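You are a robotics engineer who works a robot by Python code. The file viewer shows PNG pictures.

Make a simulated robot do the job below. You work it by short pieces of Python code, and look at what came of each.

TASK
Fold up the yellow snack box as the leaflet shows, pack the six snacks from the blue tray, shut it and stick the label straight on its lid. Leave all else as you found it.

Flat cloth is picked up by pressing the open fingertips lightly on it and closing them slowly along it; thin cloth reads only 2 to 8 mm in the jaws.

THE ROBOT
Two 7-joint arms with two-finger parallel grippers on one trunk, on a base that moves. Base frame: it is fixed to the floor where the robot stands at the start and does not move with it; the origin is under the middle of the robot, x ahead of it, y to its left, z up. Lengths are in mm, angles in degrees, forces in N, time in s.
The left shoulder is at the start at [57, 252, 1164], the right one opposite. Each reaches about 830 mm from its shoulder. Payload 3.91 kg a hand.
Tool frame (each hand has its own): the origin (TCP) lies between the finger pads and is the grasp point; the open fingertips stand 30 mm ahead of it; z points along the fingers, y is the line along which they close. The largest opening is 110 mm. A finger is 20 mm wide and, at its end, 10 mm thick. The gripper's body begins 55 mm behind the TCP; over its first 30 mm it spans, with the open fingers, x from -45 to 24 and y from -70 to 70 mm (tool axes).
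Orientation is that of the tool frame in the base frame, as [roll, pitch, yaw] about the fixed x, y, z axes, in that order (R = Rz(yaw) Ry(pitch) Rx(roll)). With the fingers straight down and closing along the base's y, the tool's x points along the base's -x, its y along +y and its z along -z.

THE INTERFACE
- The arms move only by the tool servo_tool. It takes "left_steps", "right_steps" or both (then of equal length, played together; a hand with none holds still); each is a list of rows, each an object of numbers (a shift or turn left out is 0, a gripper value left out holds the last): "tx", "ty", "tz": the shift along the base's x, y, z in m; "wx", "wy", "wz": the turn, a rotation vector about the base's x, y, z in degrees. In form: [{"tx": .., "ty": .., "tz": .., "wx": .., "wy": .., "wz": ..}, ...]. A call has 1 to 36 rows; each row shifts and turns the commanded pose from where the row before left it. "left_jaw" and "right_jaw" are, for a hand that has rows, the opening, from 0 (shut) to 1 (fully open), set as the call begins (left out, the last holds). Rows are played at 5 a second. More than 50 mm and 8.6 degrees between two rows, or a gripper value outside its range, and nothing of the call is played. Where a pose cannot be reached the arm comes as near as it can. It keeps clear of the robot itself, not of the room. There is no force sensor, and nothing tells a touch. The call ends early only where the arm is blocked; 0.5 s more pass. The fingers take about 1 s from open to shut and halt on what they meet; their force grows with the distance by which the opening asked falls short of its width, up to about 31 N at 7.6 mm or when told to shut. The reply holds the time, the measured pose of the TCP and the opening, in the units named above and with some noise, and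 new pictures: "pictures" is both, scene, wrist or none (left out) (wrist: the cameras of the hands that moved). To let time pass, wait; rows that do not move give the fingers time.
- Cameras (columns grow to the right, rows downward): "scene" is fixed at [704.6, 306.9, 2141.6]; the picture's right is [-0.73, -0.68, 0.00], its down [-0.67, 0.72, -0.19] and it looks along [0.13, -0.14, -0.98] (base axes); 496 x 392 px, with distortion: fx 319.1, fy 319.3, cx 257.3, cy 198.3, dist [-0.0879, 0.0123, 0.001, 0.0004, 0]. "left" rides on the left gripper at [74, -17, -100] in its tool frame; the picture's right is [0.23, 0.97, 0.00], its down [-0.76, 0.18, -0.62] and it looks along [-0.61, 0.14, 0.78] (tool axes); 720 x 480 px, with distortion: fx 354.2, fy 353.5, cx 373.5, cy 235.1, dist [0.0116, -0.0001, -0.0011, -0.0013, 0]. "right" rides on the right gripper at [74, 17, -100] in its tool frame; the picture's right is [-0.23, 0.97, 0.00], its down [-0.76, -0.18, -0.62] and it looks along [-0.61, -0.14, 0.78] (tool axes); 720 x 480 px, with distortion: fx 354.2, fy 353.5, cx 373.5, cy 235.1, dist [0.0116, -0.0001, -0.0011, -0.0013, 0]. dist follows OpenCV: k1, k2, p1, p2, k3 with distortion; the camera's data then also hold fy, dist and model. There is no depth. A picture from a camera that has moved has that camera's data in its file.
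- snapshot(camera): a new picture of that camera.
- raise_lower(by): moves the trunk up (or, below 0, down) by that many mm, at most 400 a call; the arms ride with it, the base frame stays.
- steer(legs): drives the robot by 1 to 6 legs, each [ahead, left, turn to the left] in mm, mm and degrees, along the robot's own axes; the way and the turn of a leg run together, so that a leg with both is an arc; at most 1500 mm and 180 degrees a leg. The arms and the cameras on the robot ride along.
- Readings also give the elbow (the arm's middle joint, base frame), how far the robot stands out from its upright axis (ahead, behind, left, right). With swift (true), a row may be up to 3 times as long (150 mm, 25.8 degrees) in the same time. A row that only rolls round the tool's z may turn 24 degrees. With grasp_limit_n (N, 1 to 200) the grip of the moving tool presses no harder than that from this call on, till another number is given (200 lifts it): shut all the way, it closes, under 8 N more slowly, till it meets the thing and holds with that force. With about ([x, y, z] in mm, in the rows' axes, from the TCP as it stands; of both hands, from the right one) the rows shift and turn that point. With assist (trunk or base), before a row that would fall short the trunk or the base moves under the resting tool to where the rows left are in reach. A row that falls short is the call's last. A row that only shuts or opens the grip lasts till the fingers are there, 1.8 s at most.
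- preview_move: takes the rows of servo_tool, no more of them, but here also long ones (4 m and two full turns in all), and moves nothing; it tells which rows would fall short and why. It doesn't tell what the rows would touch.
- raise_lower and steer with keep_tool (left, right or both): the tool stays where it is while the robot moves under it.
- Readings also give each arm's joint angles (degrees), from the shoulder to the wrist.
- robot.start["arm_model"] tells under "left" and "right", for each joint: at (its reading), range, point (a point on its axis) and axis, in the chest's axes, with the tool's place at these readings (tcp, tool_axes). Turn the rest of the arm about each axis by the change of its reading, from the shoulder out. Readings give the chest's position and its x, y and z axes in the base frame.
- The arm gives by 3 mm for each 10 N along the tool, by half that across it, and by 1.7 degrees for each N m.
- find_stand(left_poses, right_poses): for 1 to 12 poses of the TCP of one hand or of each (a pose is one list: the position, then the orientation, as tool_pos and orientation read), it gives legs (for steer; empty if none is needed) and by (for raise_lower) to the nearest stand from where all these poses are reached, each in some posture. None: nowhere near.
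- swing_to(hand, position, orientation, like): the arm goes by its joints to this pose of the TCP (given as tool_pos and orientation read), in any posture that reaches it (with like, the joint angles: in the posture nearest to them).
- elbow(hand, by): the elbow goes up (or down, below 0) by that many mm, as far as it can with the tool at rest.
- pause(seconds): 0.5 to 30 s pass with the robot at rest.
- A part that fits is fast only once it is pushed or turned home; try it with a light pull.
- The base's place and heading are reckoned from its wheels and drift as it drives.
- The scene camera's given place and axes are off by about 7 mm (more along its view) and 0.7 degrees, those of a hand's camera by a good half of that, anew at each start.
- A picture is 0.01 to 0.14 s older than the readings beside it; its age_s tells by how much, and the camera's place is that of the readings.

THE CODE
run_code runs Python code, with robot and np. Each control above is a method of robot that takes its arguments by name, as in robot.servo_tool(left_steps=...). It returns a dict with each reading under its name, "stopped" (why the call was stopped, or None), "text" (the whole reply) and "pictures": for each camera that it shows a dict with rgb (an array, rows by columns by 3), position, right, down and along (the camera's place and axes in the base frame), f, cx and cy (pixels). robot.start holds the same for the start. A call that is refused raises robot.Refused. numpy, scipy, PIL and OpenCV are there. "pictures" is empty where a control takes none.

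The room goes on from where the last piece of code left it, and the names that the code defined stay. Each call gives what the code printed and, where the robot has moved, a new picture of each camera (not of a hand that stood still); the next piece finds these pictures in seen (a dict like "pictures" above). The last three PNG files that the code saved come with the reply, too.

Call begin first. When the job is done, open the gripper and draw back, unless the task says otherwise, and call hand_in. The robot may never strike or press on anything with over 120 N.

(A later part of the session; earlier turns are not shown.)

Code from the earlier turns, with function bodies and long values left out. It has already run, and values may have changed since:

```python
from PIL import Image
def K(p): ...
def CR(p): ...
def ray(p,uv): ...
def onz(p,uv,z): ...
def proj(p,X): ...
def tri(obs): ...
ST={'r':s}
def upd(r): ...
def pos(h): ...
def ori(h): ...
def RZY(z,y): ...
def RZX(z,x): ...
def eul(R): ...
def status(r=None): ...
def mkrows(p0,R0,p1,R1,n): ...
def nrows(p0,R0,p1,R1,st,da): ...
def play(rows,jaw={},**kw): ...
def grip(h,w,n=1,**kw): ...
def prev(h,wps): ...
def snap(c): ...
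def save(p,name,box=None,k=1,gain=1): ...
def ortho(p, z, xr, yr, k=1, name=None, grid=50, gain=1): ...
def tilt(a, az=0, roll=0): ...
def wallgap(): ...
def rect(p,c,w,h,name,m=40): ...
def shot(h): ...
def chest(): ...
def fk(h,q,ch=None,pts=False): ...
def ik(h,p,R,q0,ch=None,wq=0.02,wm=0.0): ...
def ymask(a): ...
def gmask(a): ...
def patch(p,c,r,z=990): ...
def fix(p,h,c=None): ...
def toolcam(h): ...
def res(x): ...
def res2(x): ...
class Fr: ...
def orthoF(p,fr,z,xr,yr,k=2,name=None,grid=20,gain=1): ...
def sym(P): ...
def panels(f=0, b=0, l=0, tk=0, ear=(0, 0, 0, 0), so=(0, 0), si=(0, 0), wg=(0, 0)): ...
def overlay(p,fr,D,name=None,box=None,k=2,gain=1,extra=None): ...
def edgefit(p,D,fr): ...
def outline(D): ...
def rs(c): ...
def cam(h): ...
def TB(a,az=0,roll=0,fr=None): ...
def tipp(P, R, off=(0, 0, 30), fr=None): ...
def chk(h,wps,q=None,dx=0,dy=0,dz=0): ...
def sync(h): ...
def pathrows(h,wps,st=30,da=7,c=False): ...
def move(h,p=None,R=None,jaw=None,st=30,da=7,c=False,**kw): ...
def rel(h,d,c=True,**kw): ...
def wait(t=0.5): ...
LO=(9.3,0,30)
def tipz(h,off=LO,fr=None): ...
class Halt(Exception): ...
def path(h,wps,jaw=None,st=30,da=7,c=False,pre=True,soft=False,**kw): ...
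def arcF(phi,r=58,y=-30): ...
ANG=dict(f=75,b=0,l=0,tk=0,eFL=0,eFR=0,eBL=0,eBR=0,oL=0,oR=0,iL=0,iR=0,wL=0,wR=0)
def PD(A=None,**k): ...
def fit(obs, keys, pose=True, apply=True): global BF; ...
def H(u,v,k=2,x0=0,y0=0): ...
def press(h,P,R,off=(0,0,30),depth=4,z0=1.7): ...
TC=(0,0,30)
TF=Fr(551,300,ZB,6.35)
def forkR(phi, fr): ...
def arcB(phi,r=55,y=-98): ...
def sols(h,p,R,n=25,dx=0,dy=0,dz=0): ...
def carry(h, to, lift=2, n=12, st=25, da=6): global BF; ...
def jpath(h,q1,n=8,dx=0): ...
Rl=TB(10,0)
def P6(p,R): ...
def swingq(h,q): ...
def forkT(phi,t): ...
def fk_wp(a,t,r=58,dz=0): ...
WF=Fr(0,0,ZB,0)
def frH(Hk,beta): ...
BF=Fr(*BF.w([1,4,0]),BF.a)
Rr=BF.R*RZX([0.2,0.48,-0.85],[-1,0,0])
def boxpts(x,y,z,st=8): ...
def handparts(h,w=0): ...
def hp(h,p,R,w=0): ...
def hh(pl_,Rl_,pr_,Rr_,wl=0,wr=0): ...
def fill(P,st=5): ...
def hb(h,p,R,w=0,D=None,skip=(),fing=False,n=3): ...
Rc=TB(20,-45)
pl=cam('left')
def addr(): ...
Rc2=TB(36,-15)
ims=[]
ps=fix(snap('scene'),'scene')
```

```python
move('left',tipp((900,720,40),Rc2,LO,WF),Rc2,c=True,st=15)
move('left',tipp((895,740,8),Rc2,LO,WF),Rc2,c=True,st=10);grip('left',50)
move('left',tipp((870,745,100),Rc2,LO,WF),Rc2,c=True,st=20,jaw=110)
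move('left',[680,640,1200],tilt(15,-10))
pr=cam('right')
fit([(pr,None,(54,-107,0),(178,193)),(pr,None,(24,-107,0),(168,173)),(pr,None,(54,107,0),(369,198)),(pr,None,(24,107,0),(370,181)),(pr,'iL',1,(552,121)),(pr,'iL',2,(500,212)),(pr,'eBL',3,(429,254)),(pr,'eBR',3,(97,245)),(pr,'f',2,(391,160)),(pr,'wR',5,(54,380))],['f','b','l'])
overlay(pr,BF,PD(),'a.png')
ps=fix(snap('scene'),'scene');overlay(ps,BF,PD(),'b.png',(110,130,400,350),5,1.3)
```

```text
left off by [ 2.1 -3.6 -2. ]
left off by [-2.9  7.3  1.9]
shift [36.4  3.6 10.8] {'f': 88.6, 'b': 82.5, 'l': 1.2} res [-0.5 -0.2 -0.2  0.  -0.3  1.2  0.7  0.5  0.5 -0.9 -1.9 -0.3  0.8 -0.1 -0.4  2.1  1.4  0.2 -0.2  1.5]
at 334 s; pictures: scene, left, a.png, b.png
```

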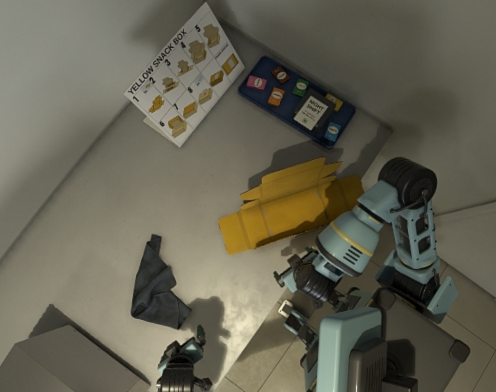

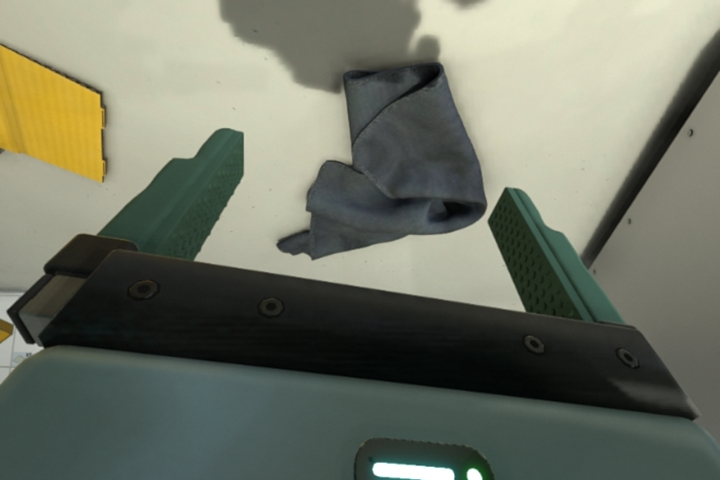

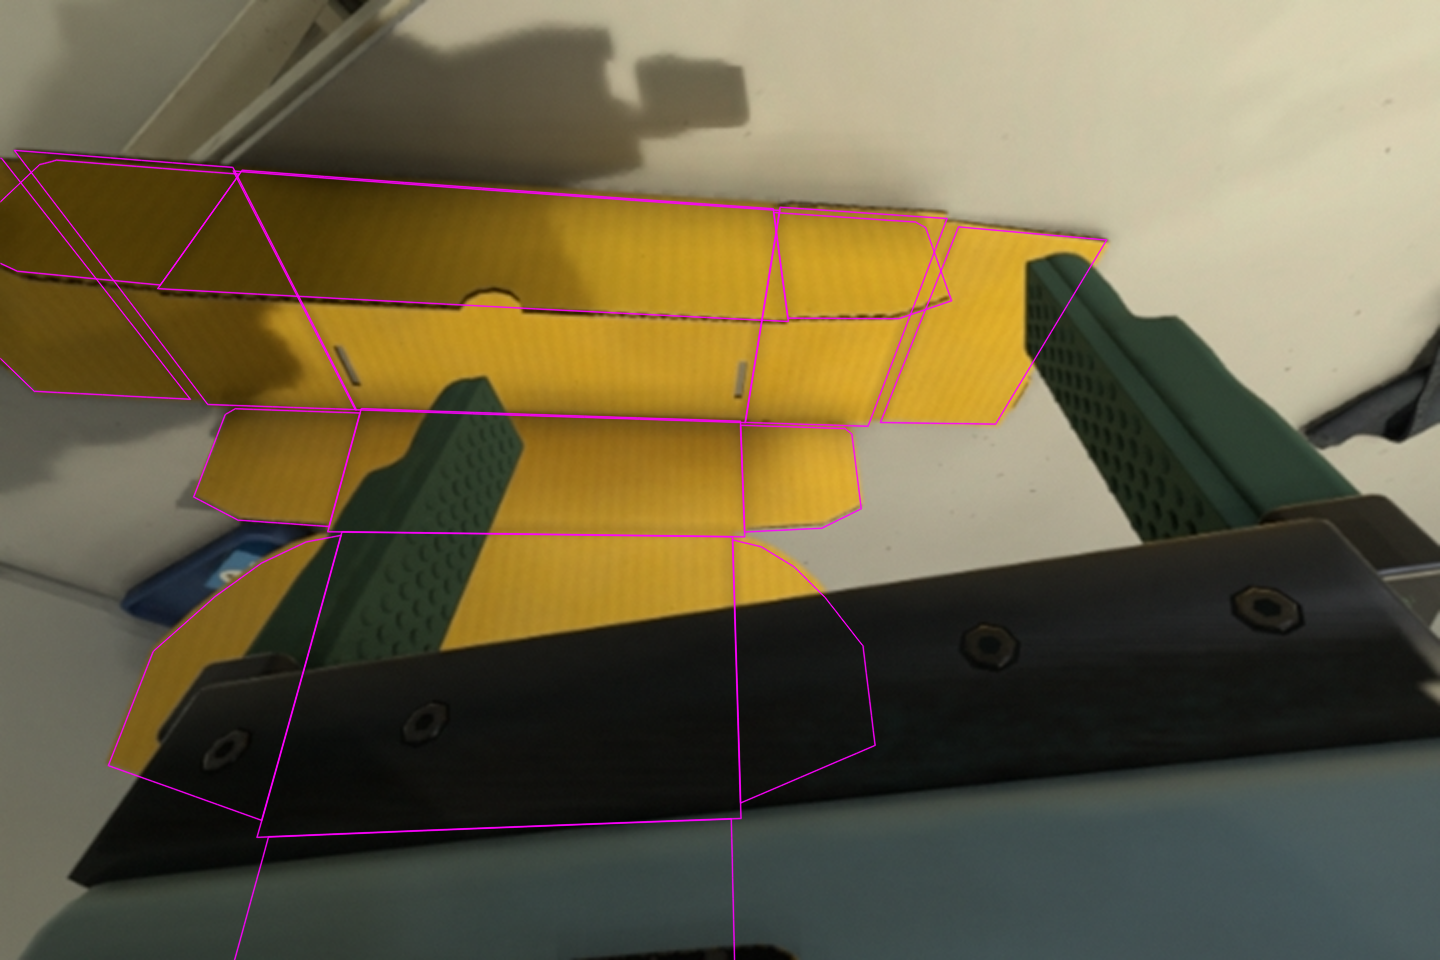

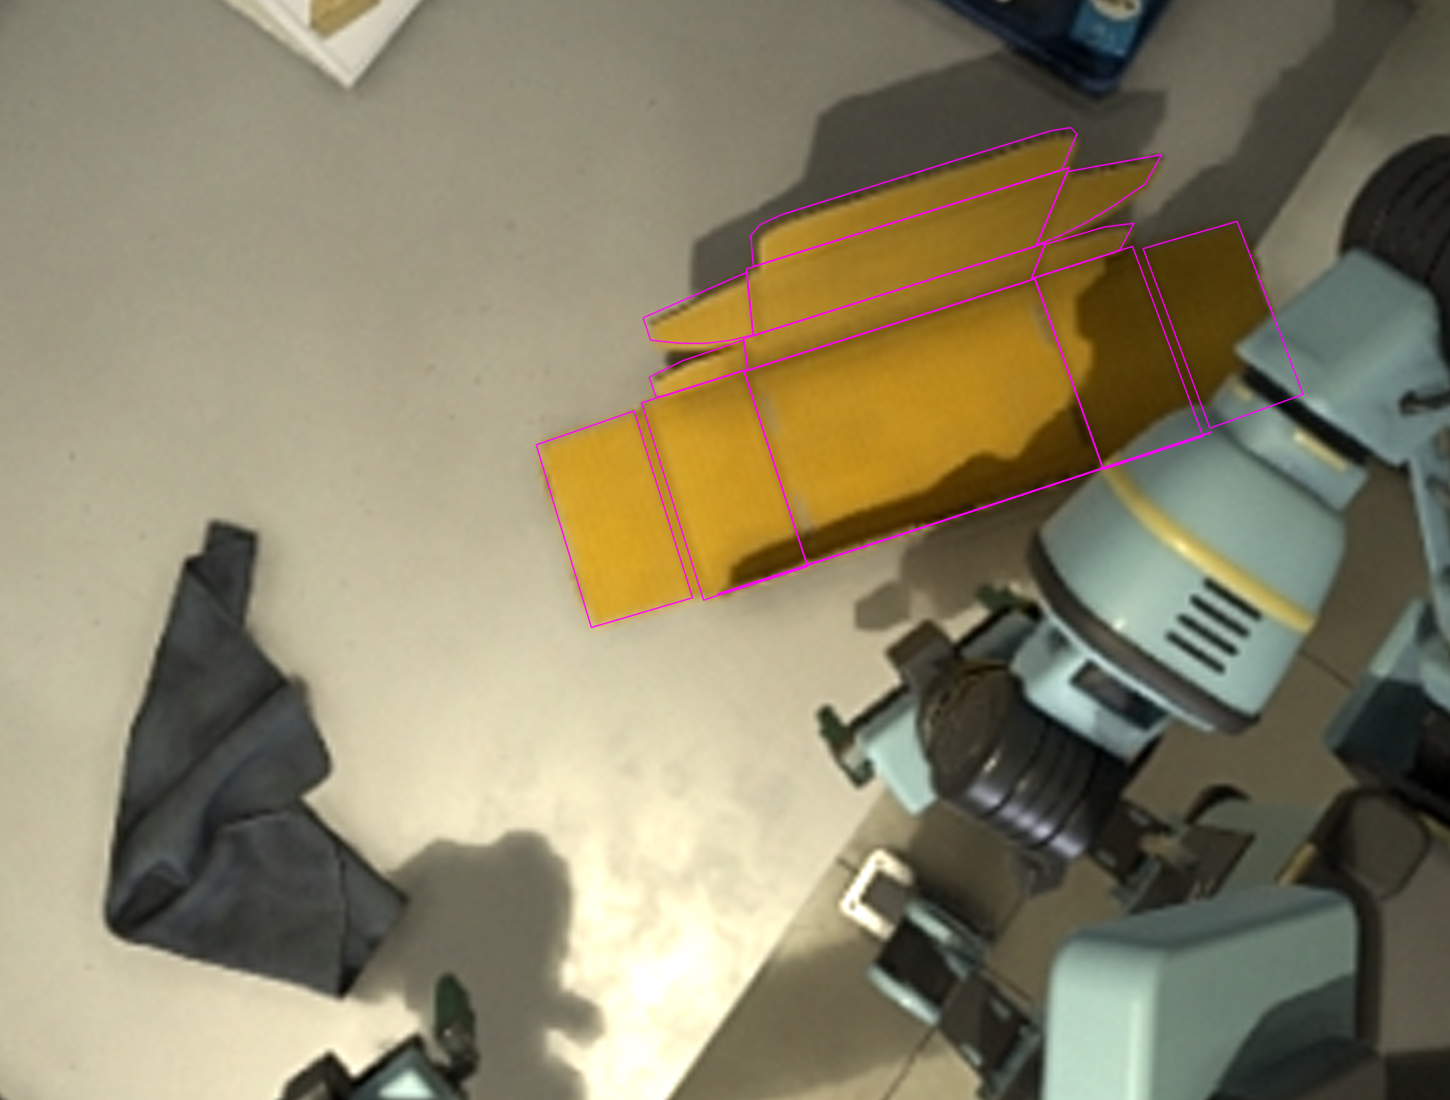

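```python
ANG.update(f=90,b=83,l=0)
move('right',[570,40,1200],tilt(10,10));print(wallgap())
Rl=TB(10,-90)
path('left',[([640,400,1200],tilt(10,-60)),(tipp((-74,45,110),Rl),Rl)],jaw=50);wait();status()
pl=cam('left');overlay(pl,BF,PD(),'a.png')
```

```text
Traceback (most recent call last):
  File "code75", line 2, in <module>
    move('right',[570,40,1200],tilt(10,10));print(wallgap())
    ~~~~^^^^^^^^^^^^^^^^^^^^^^^^^^^^^^^^^^^
  File "code19", line 16, in move
    r=path(h,[(p,R)],jaw,st,da,c,**kw)
  File "code22", line 7, in path
    CMD[h]=old;raise Halt('preview: '+t)
               ^^^^^^^^^^^^^^^^^^^^^^^^^
Halt: preview: right hand would fall short: row 6, 7 (row 6: joint 4 at its end (1 is at the shoulder); short by 18.0 mm and 2.0 degrees; the last pose is in reach with the trunk moved by -50.0 mm; with assist the robot looks for a place from which the rows are in reach)
at 334 s; pictures: scene
```

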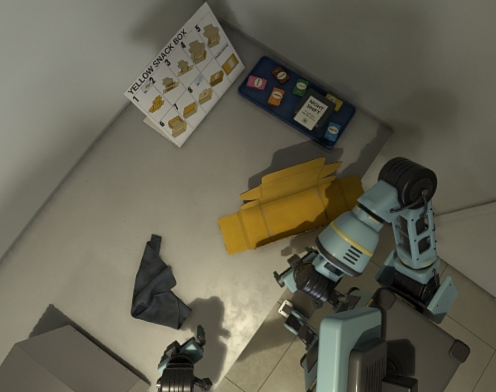

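```python
upd(robot.steer(legs=[[-130,0,0]]));status()
Rr=TB(0,-90)
path('right',[([600,200,1170],tilt(5,-60)),(tipp((-74,-40,105),Rr),Rr)],jaw=50);wait();status();print(wallgap())
pr=cam('right');overlay(pr,BF,PD(),'a.png')
```

```text
left [550.9, 633.8, 1200.8] [179.8, 15.2, 170.0] w 110.3 q [99.7, 59.7, -68.2, 116.0, 90.9, -98.9, 39.7] el [302.9, 848.8, 1275.1]
right [474.9, 247.0, 1198.5] [-179.7, 15.1, 170.1] w 109.8 q [143.3, 25.9, -107.6, 129.2, -69.5, 75.3, -68.8] el [437.3, -39.7, 1471.2]
stopped None base [165.9, 306.5, 6.3] chest [151.2, 304.6, 1258.9] t 335.6
left [549.8, 632.9, 1202.1] [179.8, 15.2, 170.0] w 110.3 q [99.8, 59.7, -68.2, 116.1, 90.9, -99.0, 39.7] el [301.5, 848.4, 1272.7]
right [618.8, 113.8, 1128.8] [179.9, 0.0, 61.0] w 50.0 q [133.4, 43.1, -125.6, 106.9, -68.4, 74.3, -1.8] el [442.5, -125.6, 1390.4]
stopped None base [165.7, 306.5, 6.3] chest [150.4, 303.0, 1258.2] t 339.9
281
at 340 s; pictures: scene, right, left, a.png
```

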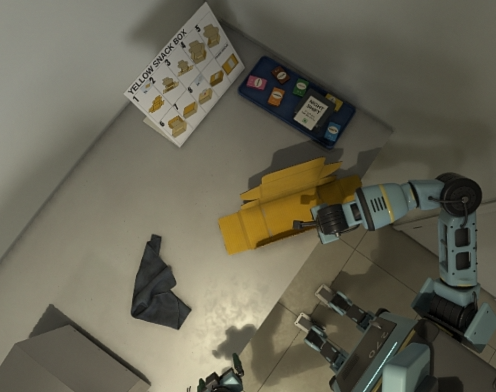

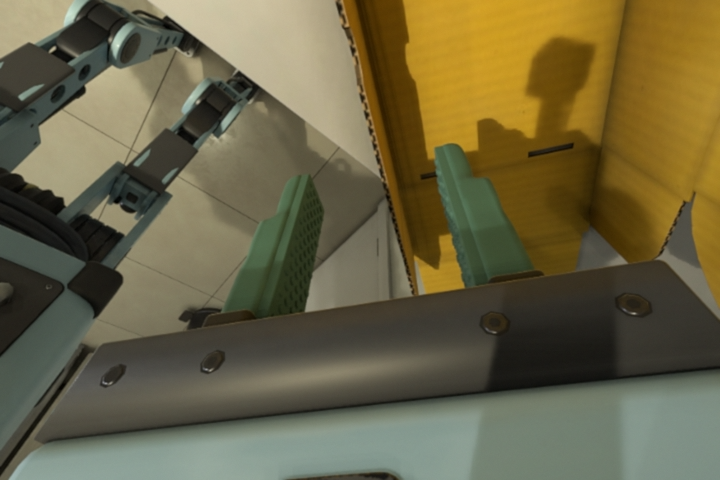

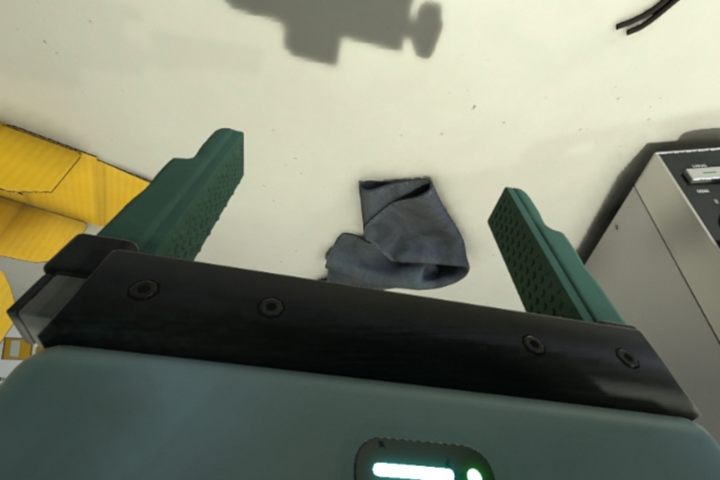

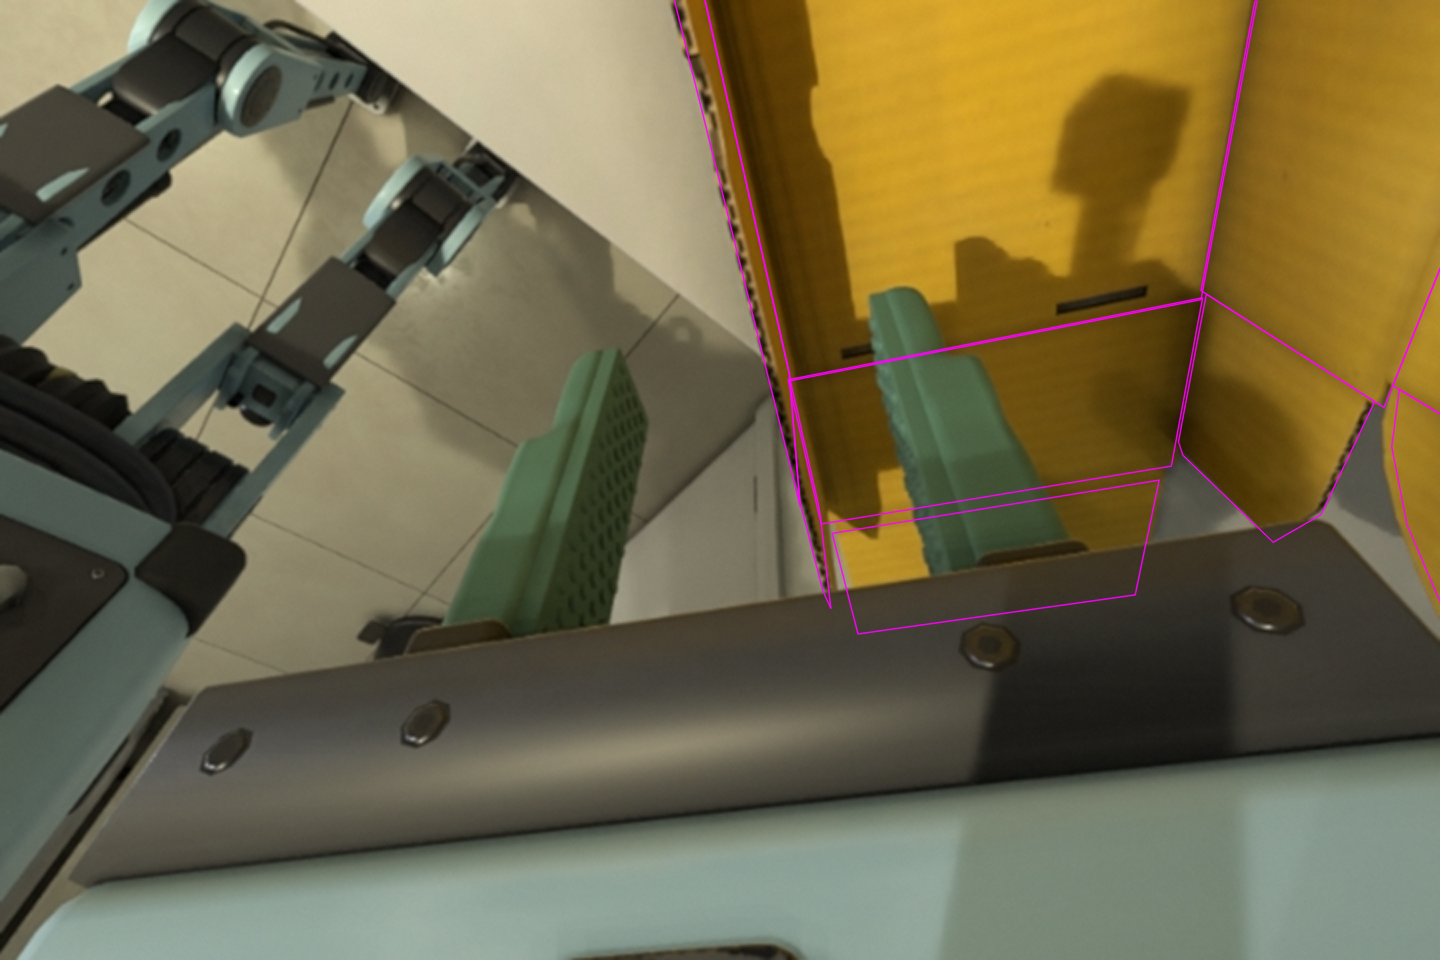

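```python
print(onz(ps,[(190,310),(176,284),(178,328)],993))
move('right',tipp((-74.5,-40,30),Rr),Rr,st=20);grip('right',0);print(ST['r']['right_width']);sync('right')
move('left',[560,680,1200],tilt(15,-20))
carry('right',Fr(*TF.w([75,-150,0]),6.35),n=10,lift=2)
carry('right',Fr(*TF.w([48,10,0]),6.35),n=8,lift=2)
grip('right',50);rel('right',[0,0,80])
move('right',tipp((-50,-150,130),TB(10,10)),TB(10,10),jaw=110)
pr=cam('right');overlay(pr,BF,PD(),'a.png')
Rl=TB(10,-20);move('left',tipp((-40,190,130),Rl),Rl)
pl=cam('left');overlay(pl,BF,PD(),'b.png');status()
```

```text
[[743.1 615.6 993. ]
 [842.3 586.3 993. ]
 [730.8 688.9 993. ]]
2.6
left [530.9, 499.9, 1152.5] [179.6, 10.2, 166.7] w 110.3 q [97.2, 41.5, -73.3, 120.8, 88.6, -99.3, 58.6] el [385.3, 783.6, 1262.4]
right [560.3, 159.4, 1151.0] [179.9, 10.0, -163.7] w 110.2 q [125.4, 47.7, -105.8, 124.0, -81.3, 79.7, -115.8] el [440.4, -144.7, 1361.7]
stopped None base [165.7, 306.5, 6.3] chest [150.7, 304.2, 1259.8] t 355.9
at 356 s; pictures: scene, right, left, a.png, b.png
```

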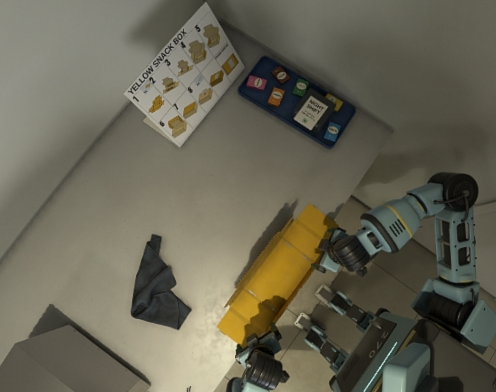

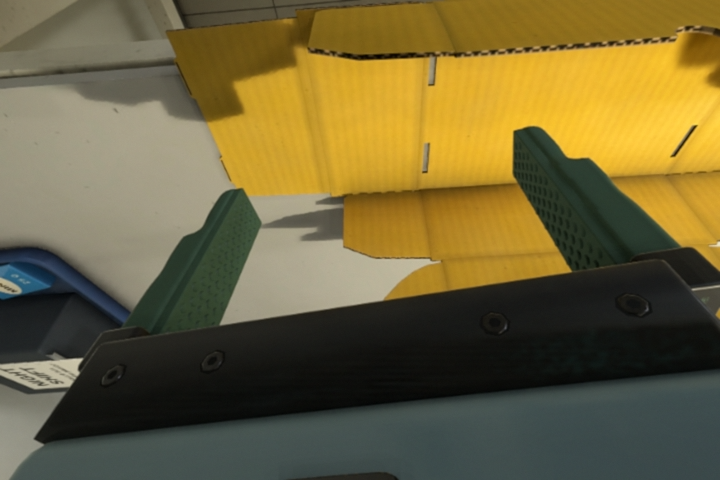

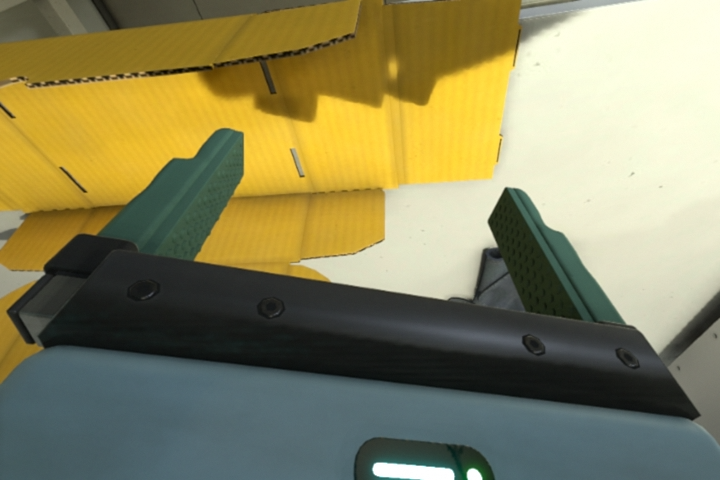

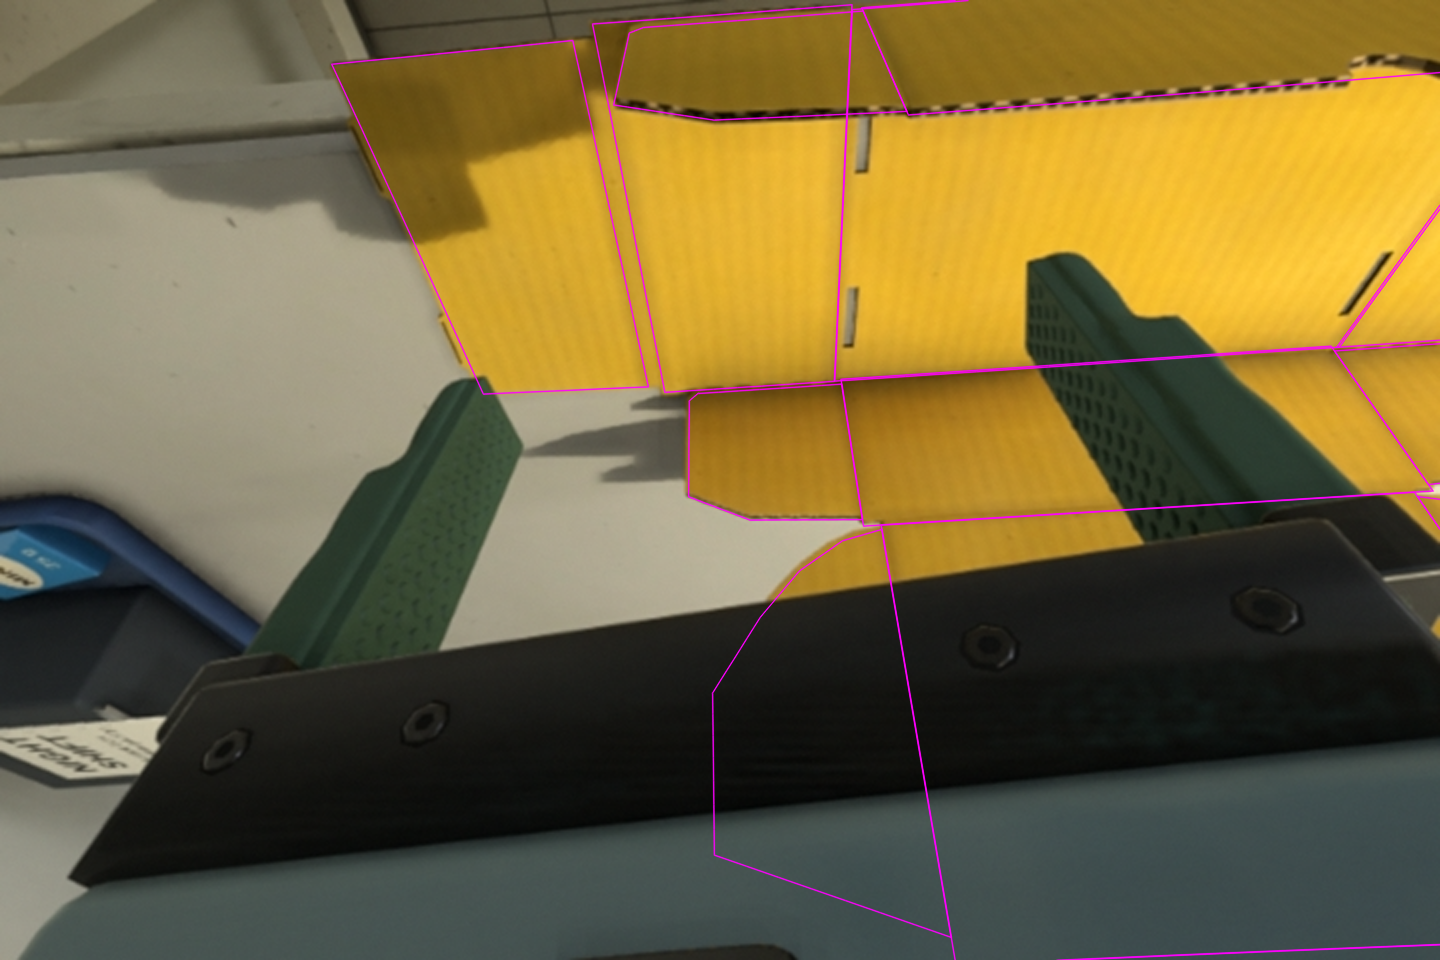

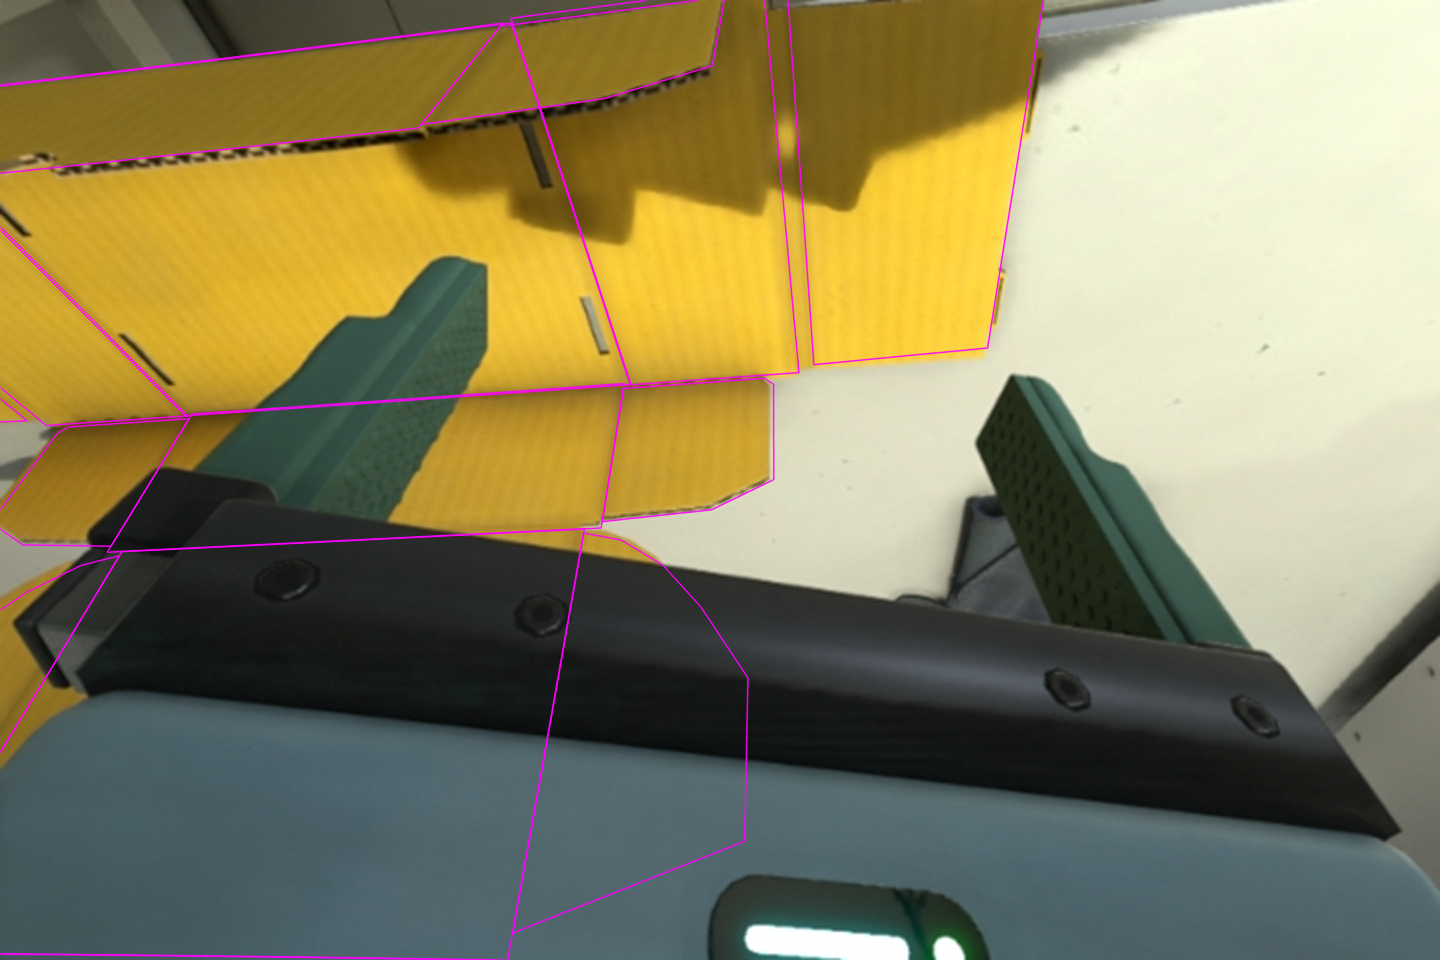

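```python
def forkL(phi,t):
    u=np.array([np.cos(np.radians(phi)),0,np.sin(np.radians(phi))]);t=np.radians(t)
    return BF.R*RZX(np.array([0,-1,0])*np.cos(t)-u*np.sin(t),u)
def fl_wp(a,t=22,r=63,back=0,dz=0):
    R=forkL(a,t);return (tipp(arcB(a,r,102)+[0,0,dz],R)-R.apply([0,0,back]),R)
for a in(84,110,134): print(hb('left',*fl_wp(a),D=PD(b=a),n=4))
W=[(tipp((0,260,130),TB(10,40)),TB(10,40)),(tipp((50,230,120),TB(35,-90,180)),TB(35,-90,180)),fl_wp(84,back=95),fl_wp(84),fl_wp(110),fl_wp(134)]
chk('left',W);prev('left',W)
```

```text
[(6, 'cam', 'wL'), (14, 'body', 'eBL'), (14, 'body', 'wL'), (48, 'wrist', 'wL')]
[(6, 'cam', 'wL'), (14, 'body', 'eBL'), (14, 'body', 'wL'), (42, 'body', 'iL')]
[(4, 'body', 'oL'), (6, 'body', 'iL'), (6, 'cam', 'wL'), (14, 'body', 'eBL')]
l [117.  45. -99. 112.  94. -92. 106.] err 0.0 0.0 elbow [ 362.  796. 1335.] wrist [ 542.  546. 1339.]
l [ 96.  52. -81.  94. 116. -74. 129.] err 0.0 0.0 elbow [ 341.  825. 1253.] wrist [ 608.  675. 1293.]
l [ 64.  41. -46.  78. 124. -75. 116.] err 0.0 0.0 elbow [ 349.  783. 1124.] wrist [ 646.  717. 1172.]
l [ 59.  31. -45.  80. 113. -69. 120.] err 0.0 0.0 elbow [ 367.  736. 1087.] wrist [ 652.  629. 1136.]
l [ 47.  35. -38.  97. 102. -59. 106.] err 0.0 0.0 elbow [ 319.  754. 1053.] wrist [ 588.  622. 1128.]
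l [ 35.  35. -31. 107.  94. -50.  86.] err 0.0 0.0 elbow [ 270.  750. 1016.] wrist [ 537.  616. 1096.]
every row is in reach
at 356 s; pictures: scene
```

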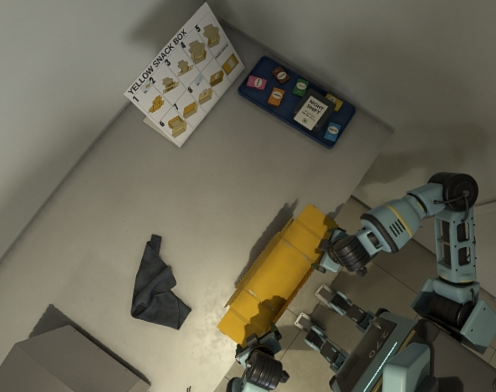

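```python
move('right',tipp((-20,-300,120),TB(15,35)),TB(15,35));print(wallgap())
path('left',W[:3],jaw=36);wait();sync('left')
move('left',*fl_wp(84),c=True,st=15);wait();print(tipz('left',TC),arcB(84,63,102));status()
pl=cam('left');overlay(pl,BF,PD(),'a.png')
```

```text
180
[ 79.5 104.4  61.1] [ 80.6 102.   61.7]
left [663.1, 455.6, 1064.7] [164.6, -67.3, -69.3] w 36.4 q [67.2, 36.7, -60.3, 80.5, 125.9, -61.1, 115.4] el [369.9, 762.8, 1122.5]
right [605.2, 9.0, 1140.2] [-179.9, 15.1, -138.7] w 110.2 q [123.0, 72.7, -106.2, 117.2, -82.5, 78.6, -171.0] el [351.4, -236.6, 1299.1]
stopped None base [165.7, 306.5, 6.3] chest [150.7, 304.5, 1259.6] t 365.9
at 366 s; pictures: scene, right, left, a.png
```

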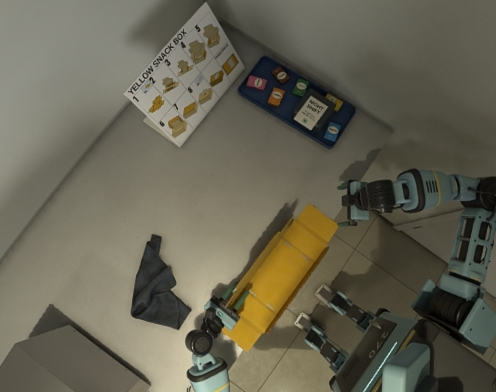

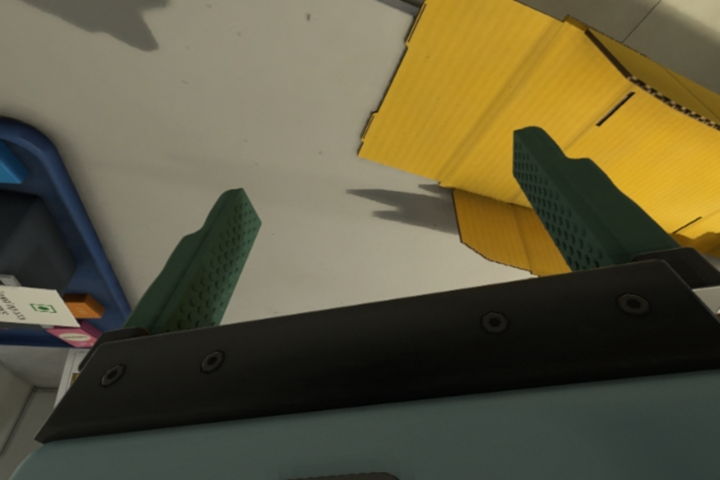

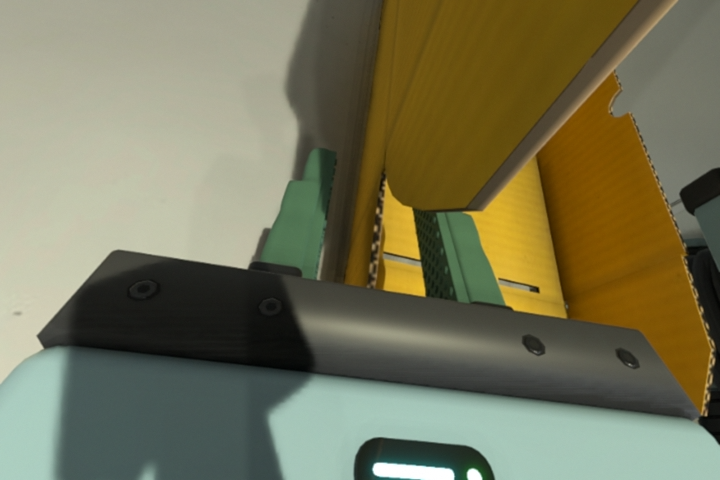

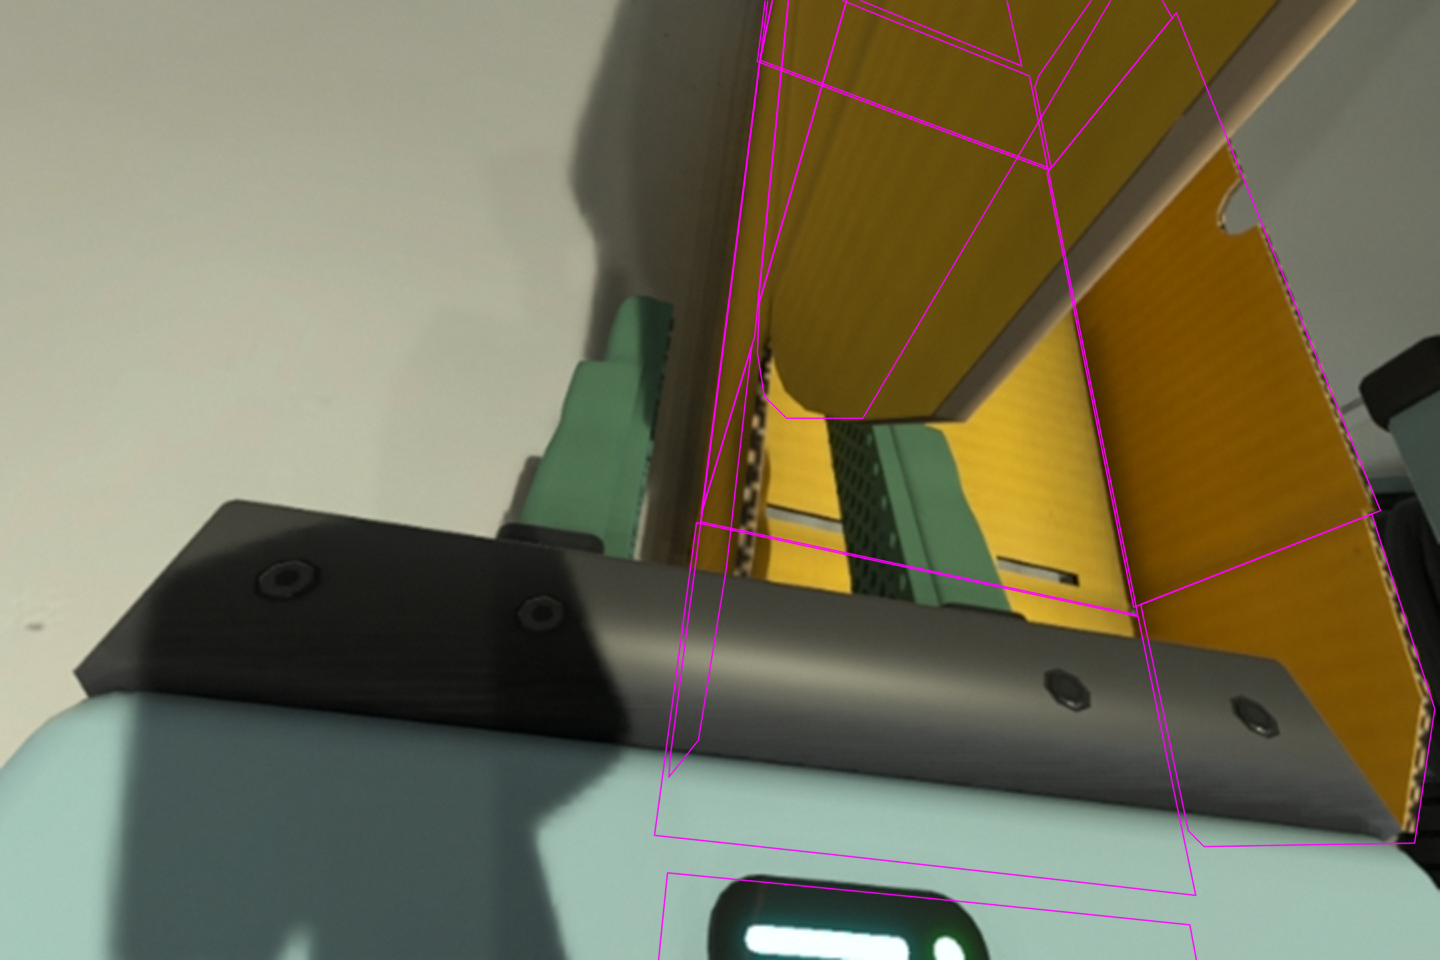

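```python
grip('left',0);print(ST['r']['left_width'])
path('left',[fl_wp(a,dz=0.7) for a in (90,96,102,108,114,120,126,132)],c=True);wait();print(tipz('left',TC),arcB(132,63,102),ST['r']['left_elbow'])
ps=fix(snap('scene'),'scene');overlay(ps,BF,PD(b=132),'b.png',(180,180,370,370),5,1.2)
path('left',[fl_wp(a,dz=0.4) for a in (126,118,110,103,96,90)],c=True);grip('left',36);wait()
pl=cam('left');overlay(pl,BF,PD(b=90),'a.png')
pr=cam('right');overlay(pr,BF,PD(b=90),'c.png')
```

```text
2.7
[ 32.2 103.4  47.2] [ 31.8 102.   45.8] [294.0, 801.3, 1086.1]
at 374 s; pictures: scene, left, b.png, a.png, c.png
```

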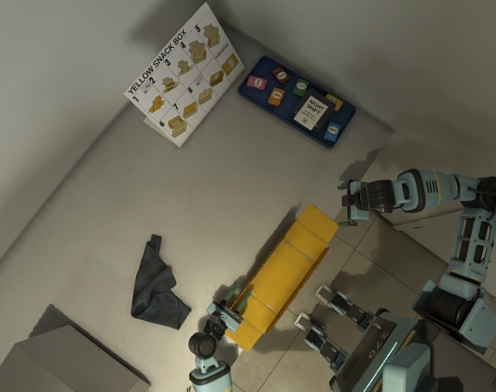

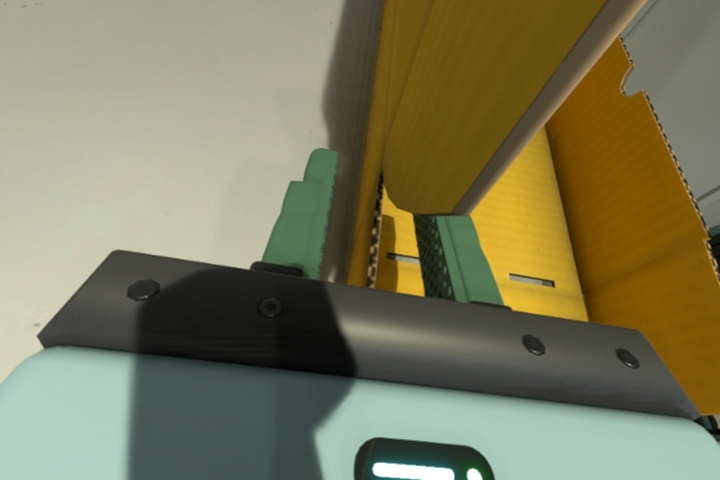

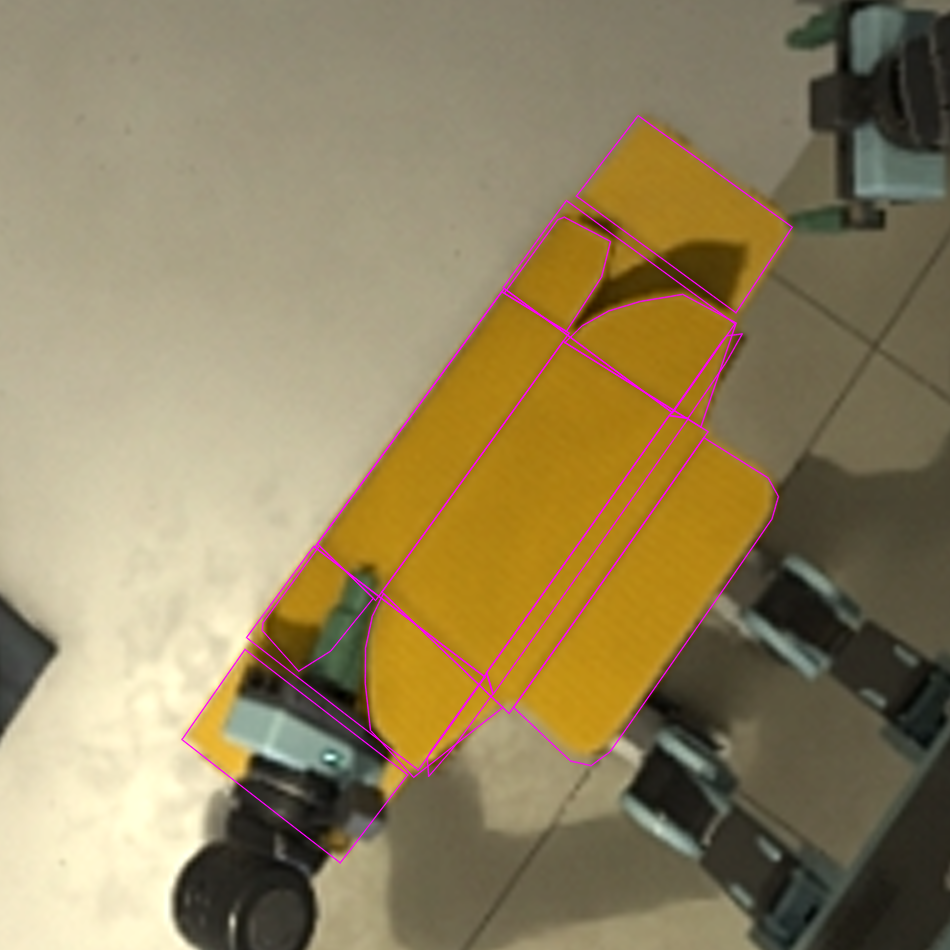

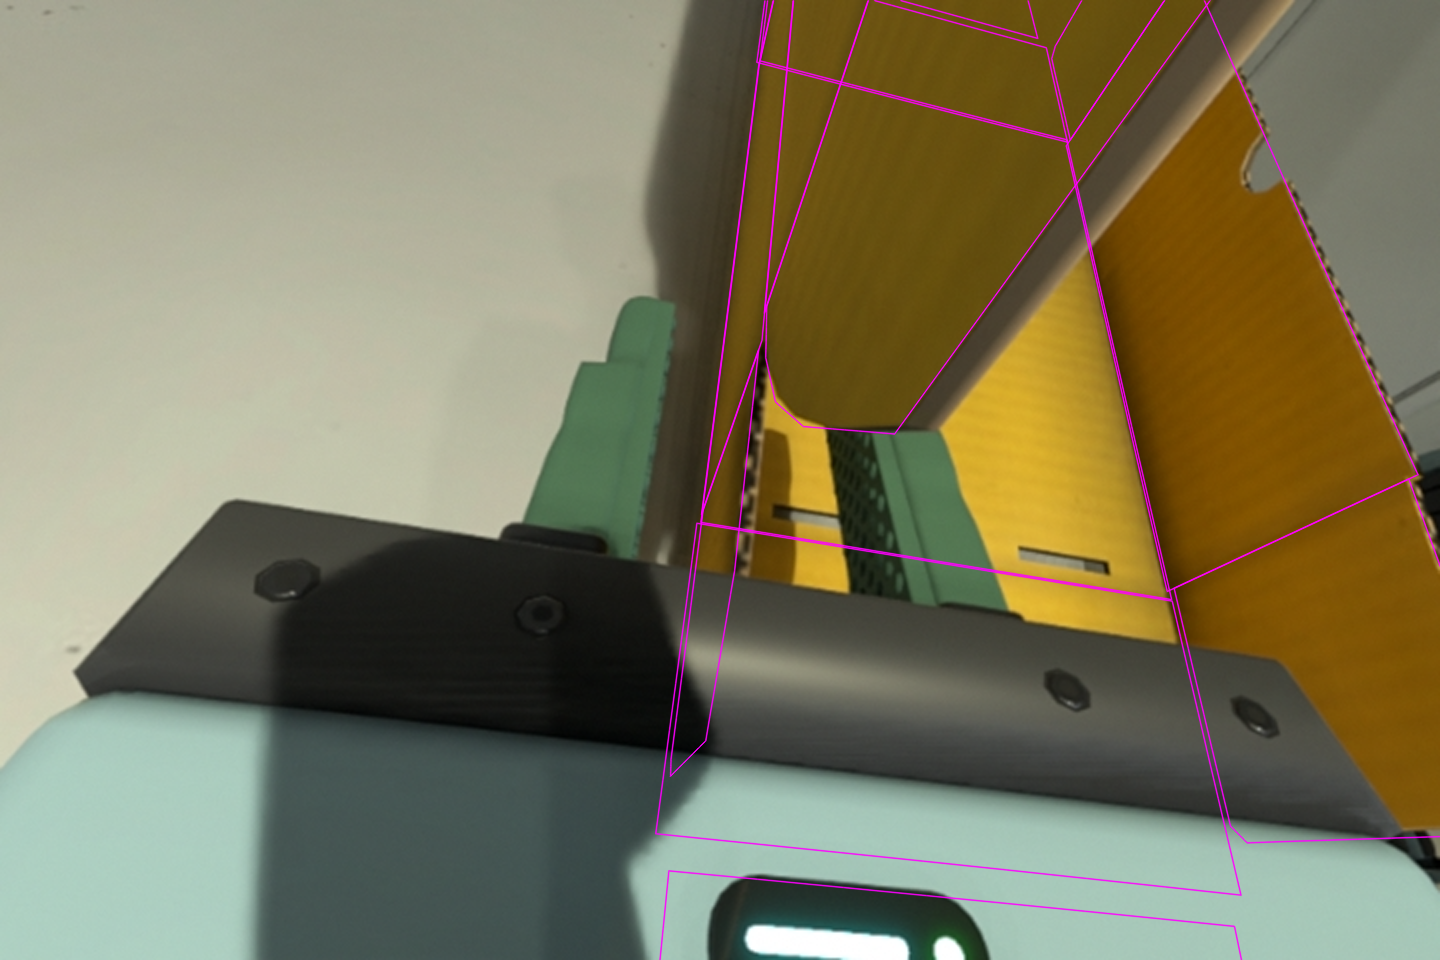

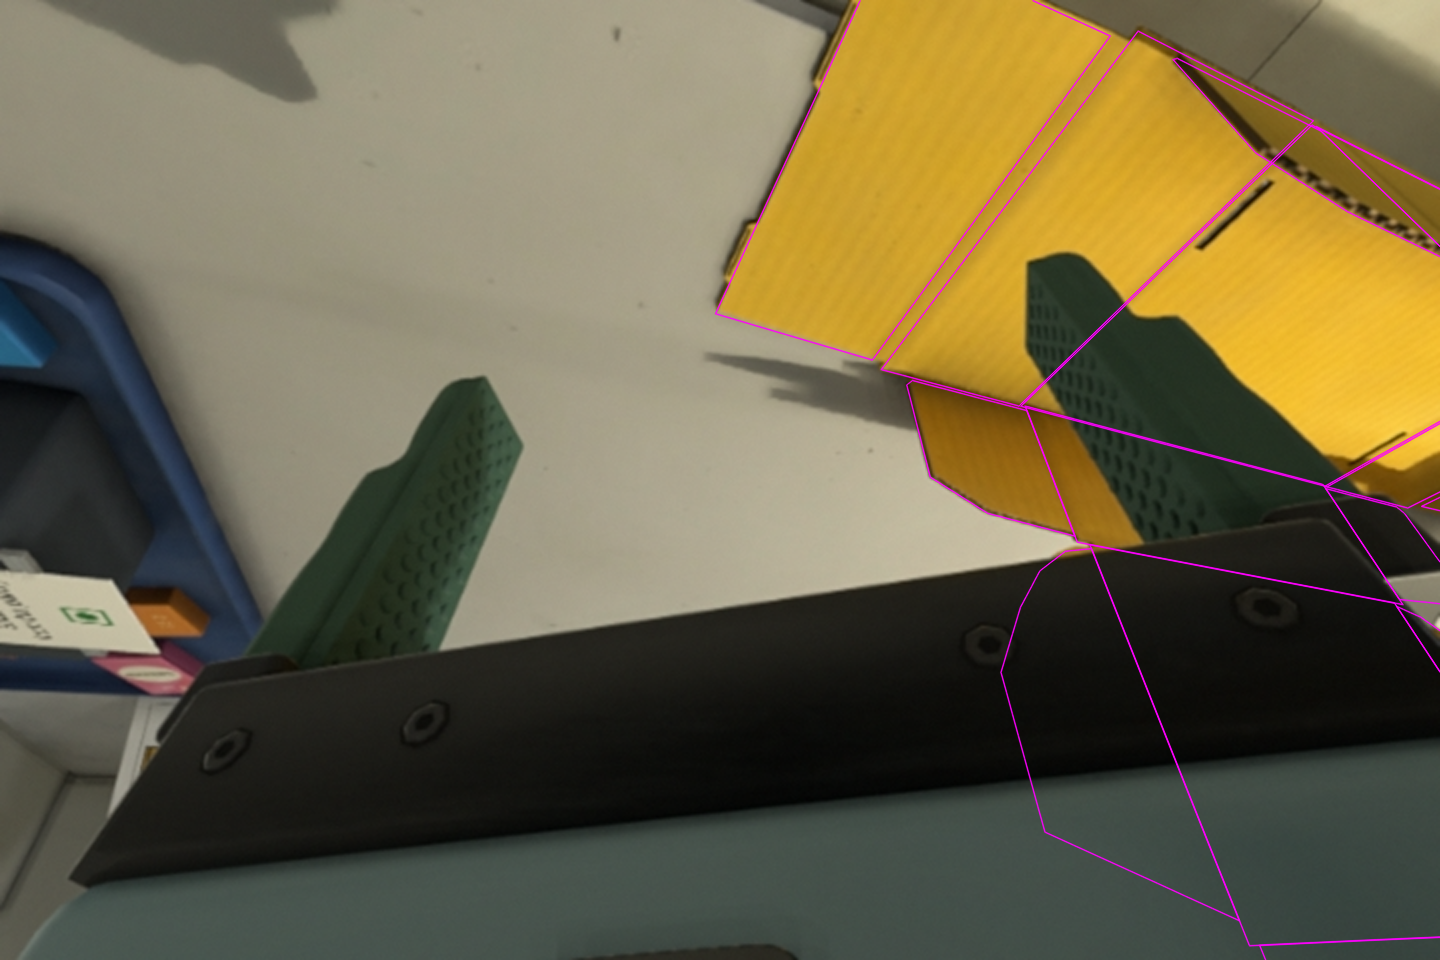

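```python
ANG.update(b=90.5,f=90)
TIPPTS=np.array([(x,y,z) for x in(-9.3,9.3) for y,z in((-7,30),(7,30),(-10,25),(10,25))])
def touch(Pc,n,R,pts=TIPPTS):
    # TCP position: closed fingertips touch the plane through box point Pc (outward normal n), tip centre level with Pc
    n=np.array(n,float);nw=BF.R.apply(n);d=(R.apply(pts-[0,0,30])@nw).min()
    return tipp(np.array(Pc,float)-n*d,R)
def earwp(side,back,e,az,r=52,z=45,tl=58,gap=0):
    sg=1 if side=='L' else -1;sx=1 if back else -1;a=np.radians(e)
    dr=np.array([-sx*np.sin(a),sg*np.cos(a),0]);n=np.array([sx*np.cos(a),sg*np.sin(a),0])
    R=TB(tl,-sg*az,180);return (touch(np.array([sx*74,sg*110.5,z])+r*dr+n*(1.5+gap),n,R),R)
def azB(e): return np.interp(e,[0,60,130],[93,90,72])
Rh=TB(8,0);pH=tipp((5,-35,0),Rh,LO)
print('hold',hb('right',pH,Rh,80))
for e in(0,45,90,110,130):
    w=earwp('L',1,e,azB(e));print('B',e,hb('left',*w,D=PD(eBL=e),n=2),hh(*w,pH,Rh,0,80))
for e in(0,45,90,110,130):
    w=earwp('L',0,e,90);print('F',e,hb('left',*w,D=PD(eBL=88,eFL=e),n=2),hh(*w,pH,Rh,0,80))
chk('left',[earwp('L',1,e,azB(e)) for e in(0,60,130)]+[earwp('L',0,e,90) for e in(0,130)])
```

```text
hold [(26, 'body', 'l'), (30, 'body', 'b'), (32, 'cam', 'f')]
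B 0 [(39, 'cam', 'wL'), (53, 'body', 'iL')] (137, 'fing', 'body')
B 45 [(29, 'cam', 'wL'), (51, 'body', 'wL')] (120, 'fing', 'body')
B 90 [(16, 'cam', 'wL'), (23, 'body', 'eFL')] (84, 'fing', 'body')
B 110 [(10, 'body', 'eFL'), (17, 'body', 'wL')] (67, 'fing', 'body')
B 130 [(8, 'body', 'eFL'), (8, 'body', 'wL')] (54, 'fing', 'body')
F 0 [(53, 'body', 'iL'), (63, 'body', 'eFL')] (137, 'fing', 'body')
F 45 [(53, 'body', 'iL'), (70, 'body', 'wL')] (119, 'fing', 'body')
F 90 [(32, 'body', 'wL'), (53, 'body', 'iL')] (82, 'fing', 'body')
F 110 [(26, 'body', 'wL'), (53, 'body', 'iL')] (67, 'fing', 'body')
F 130 [(31, 'body', 'wL'), (47, 'body', 'f')] (53, 'fing', 'body')
l [ 66.  38. -53.  78. 115. -72. 112.] err 0.0 0.0 elbow [ 363.  770. 1124.] wrist [ 654.  672. 1154.]
l [ 59.  44. -52.  96. 110. -64. 123.] err 0.0 0.0 elbow [ 326.  795. 1112.] wrist [ 594.  648. 1154.]
l [ 40.  28. -31. 111.  72. -68. 154.] err 0.1 0.0 elbow [ 307.  720. 1016.] wrist [ 540.  572. 1154.]
l [ 36.  55. -34. 123. 103. -62. 133.] err 0.1 0.0 elbow [ 231.  831. 1088.] wrist [ 474.  653. 1154.]
l [ 53.  42. -51. 111.  98. -59. 138.] err 0.1 0.0 elbow [ 318.  785. 1086.] wrist [ 540.  582. 1154.]
at 374 s; pictures: none, as the robot has not moved
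```

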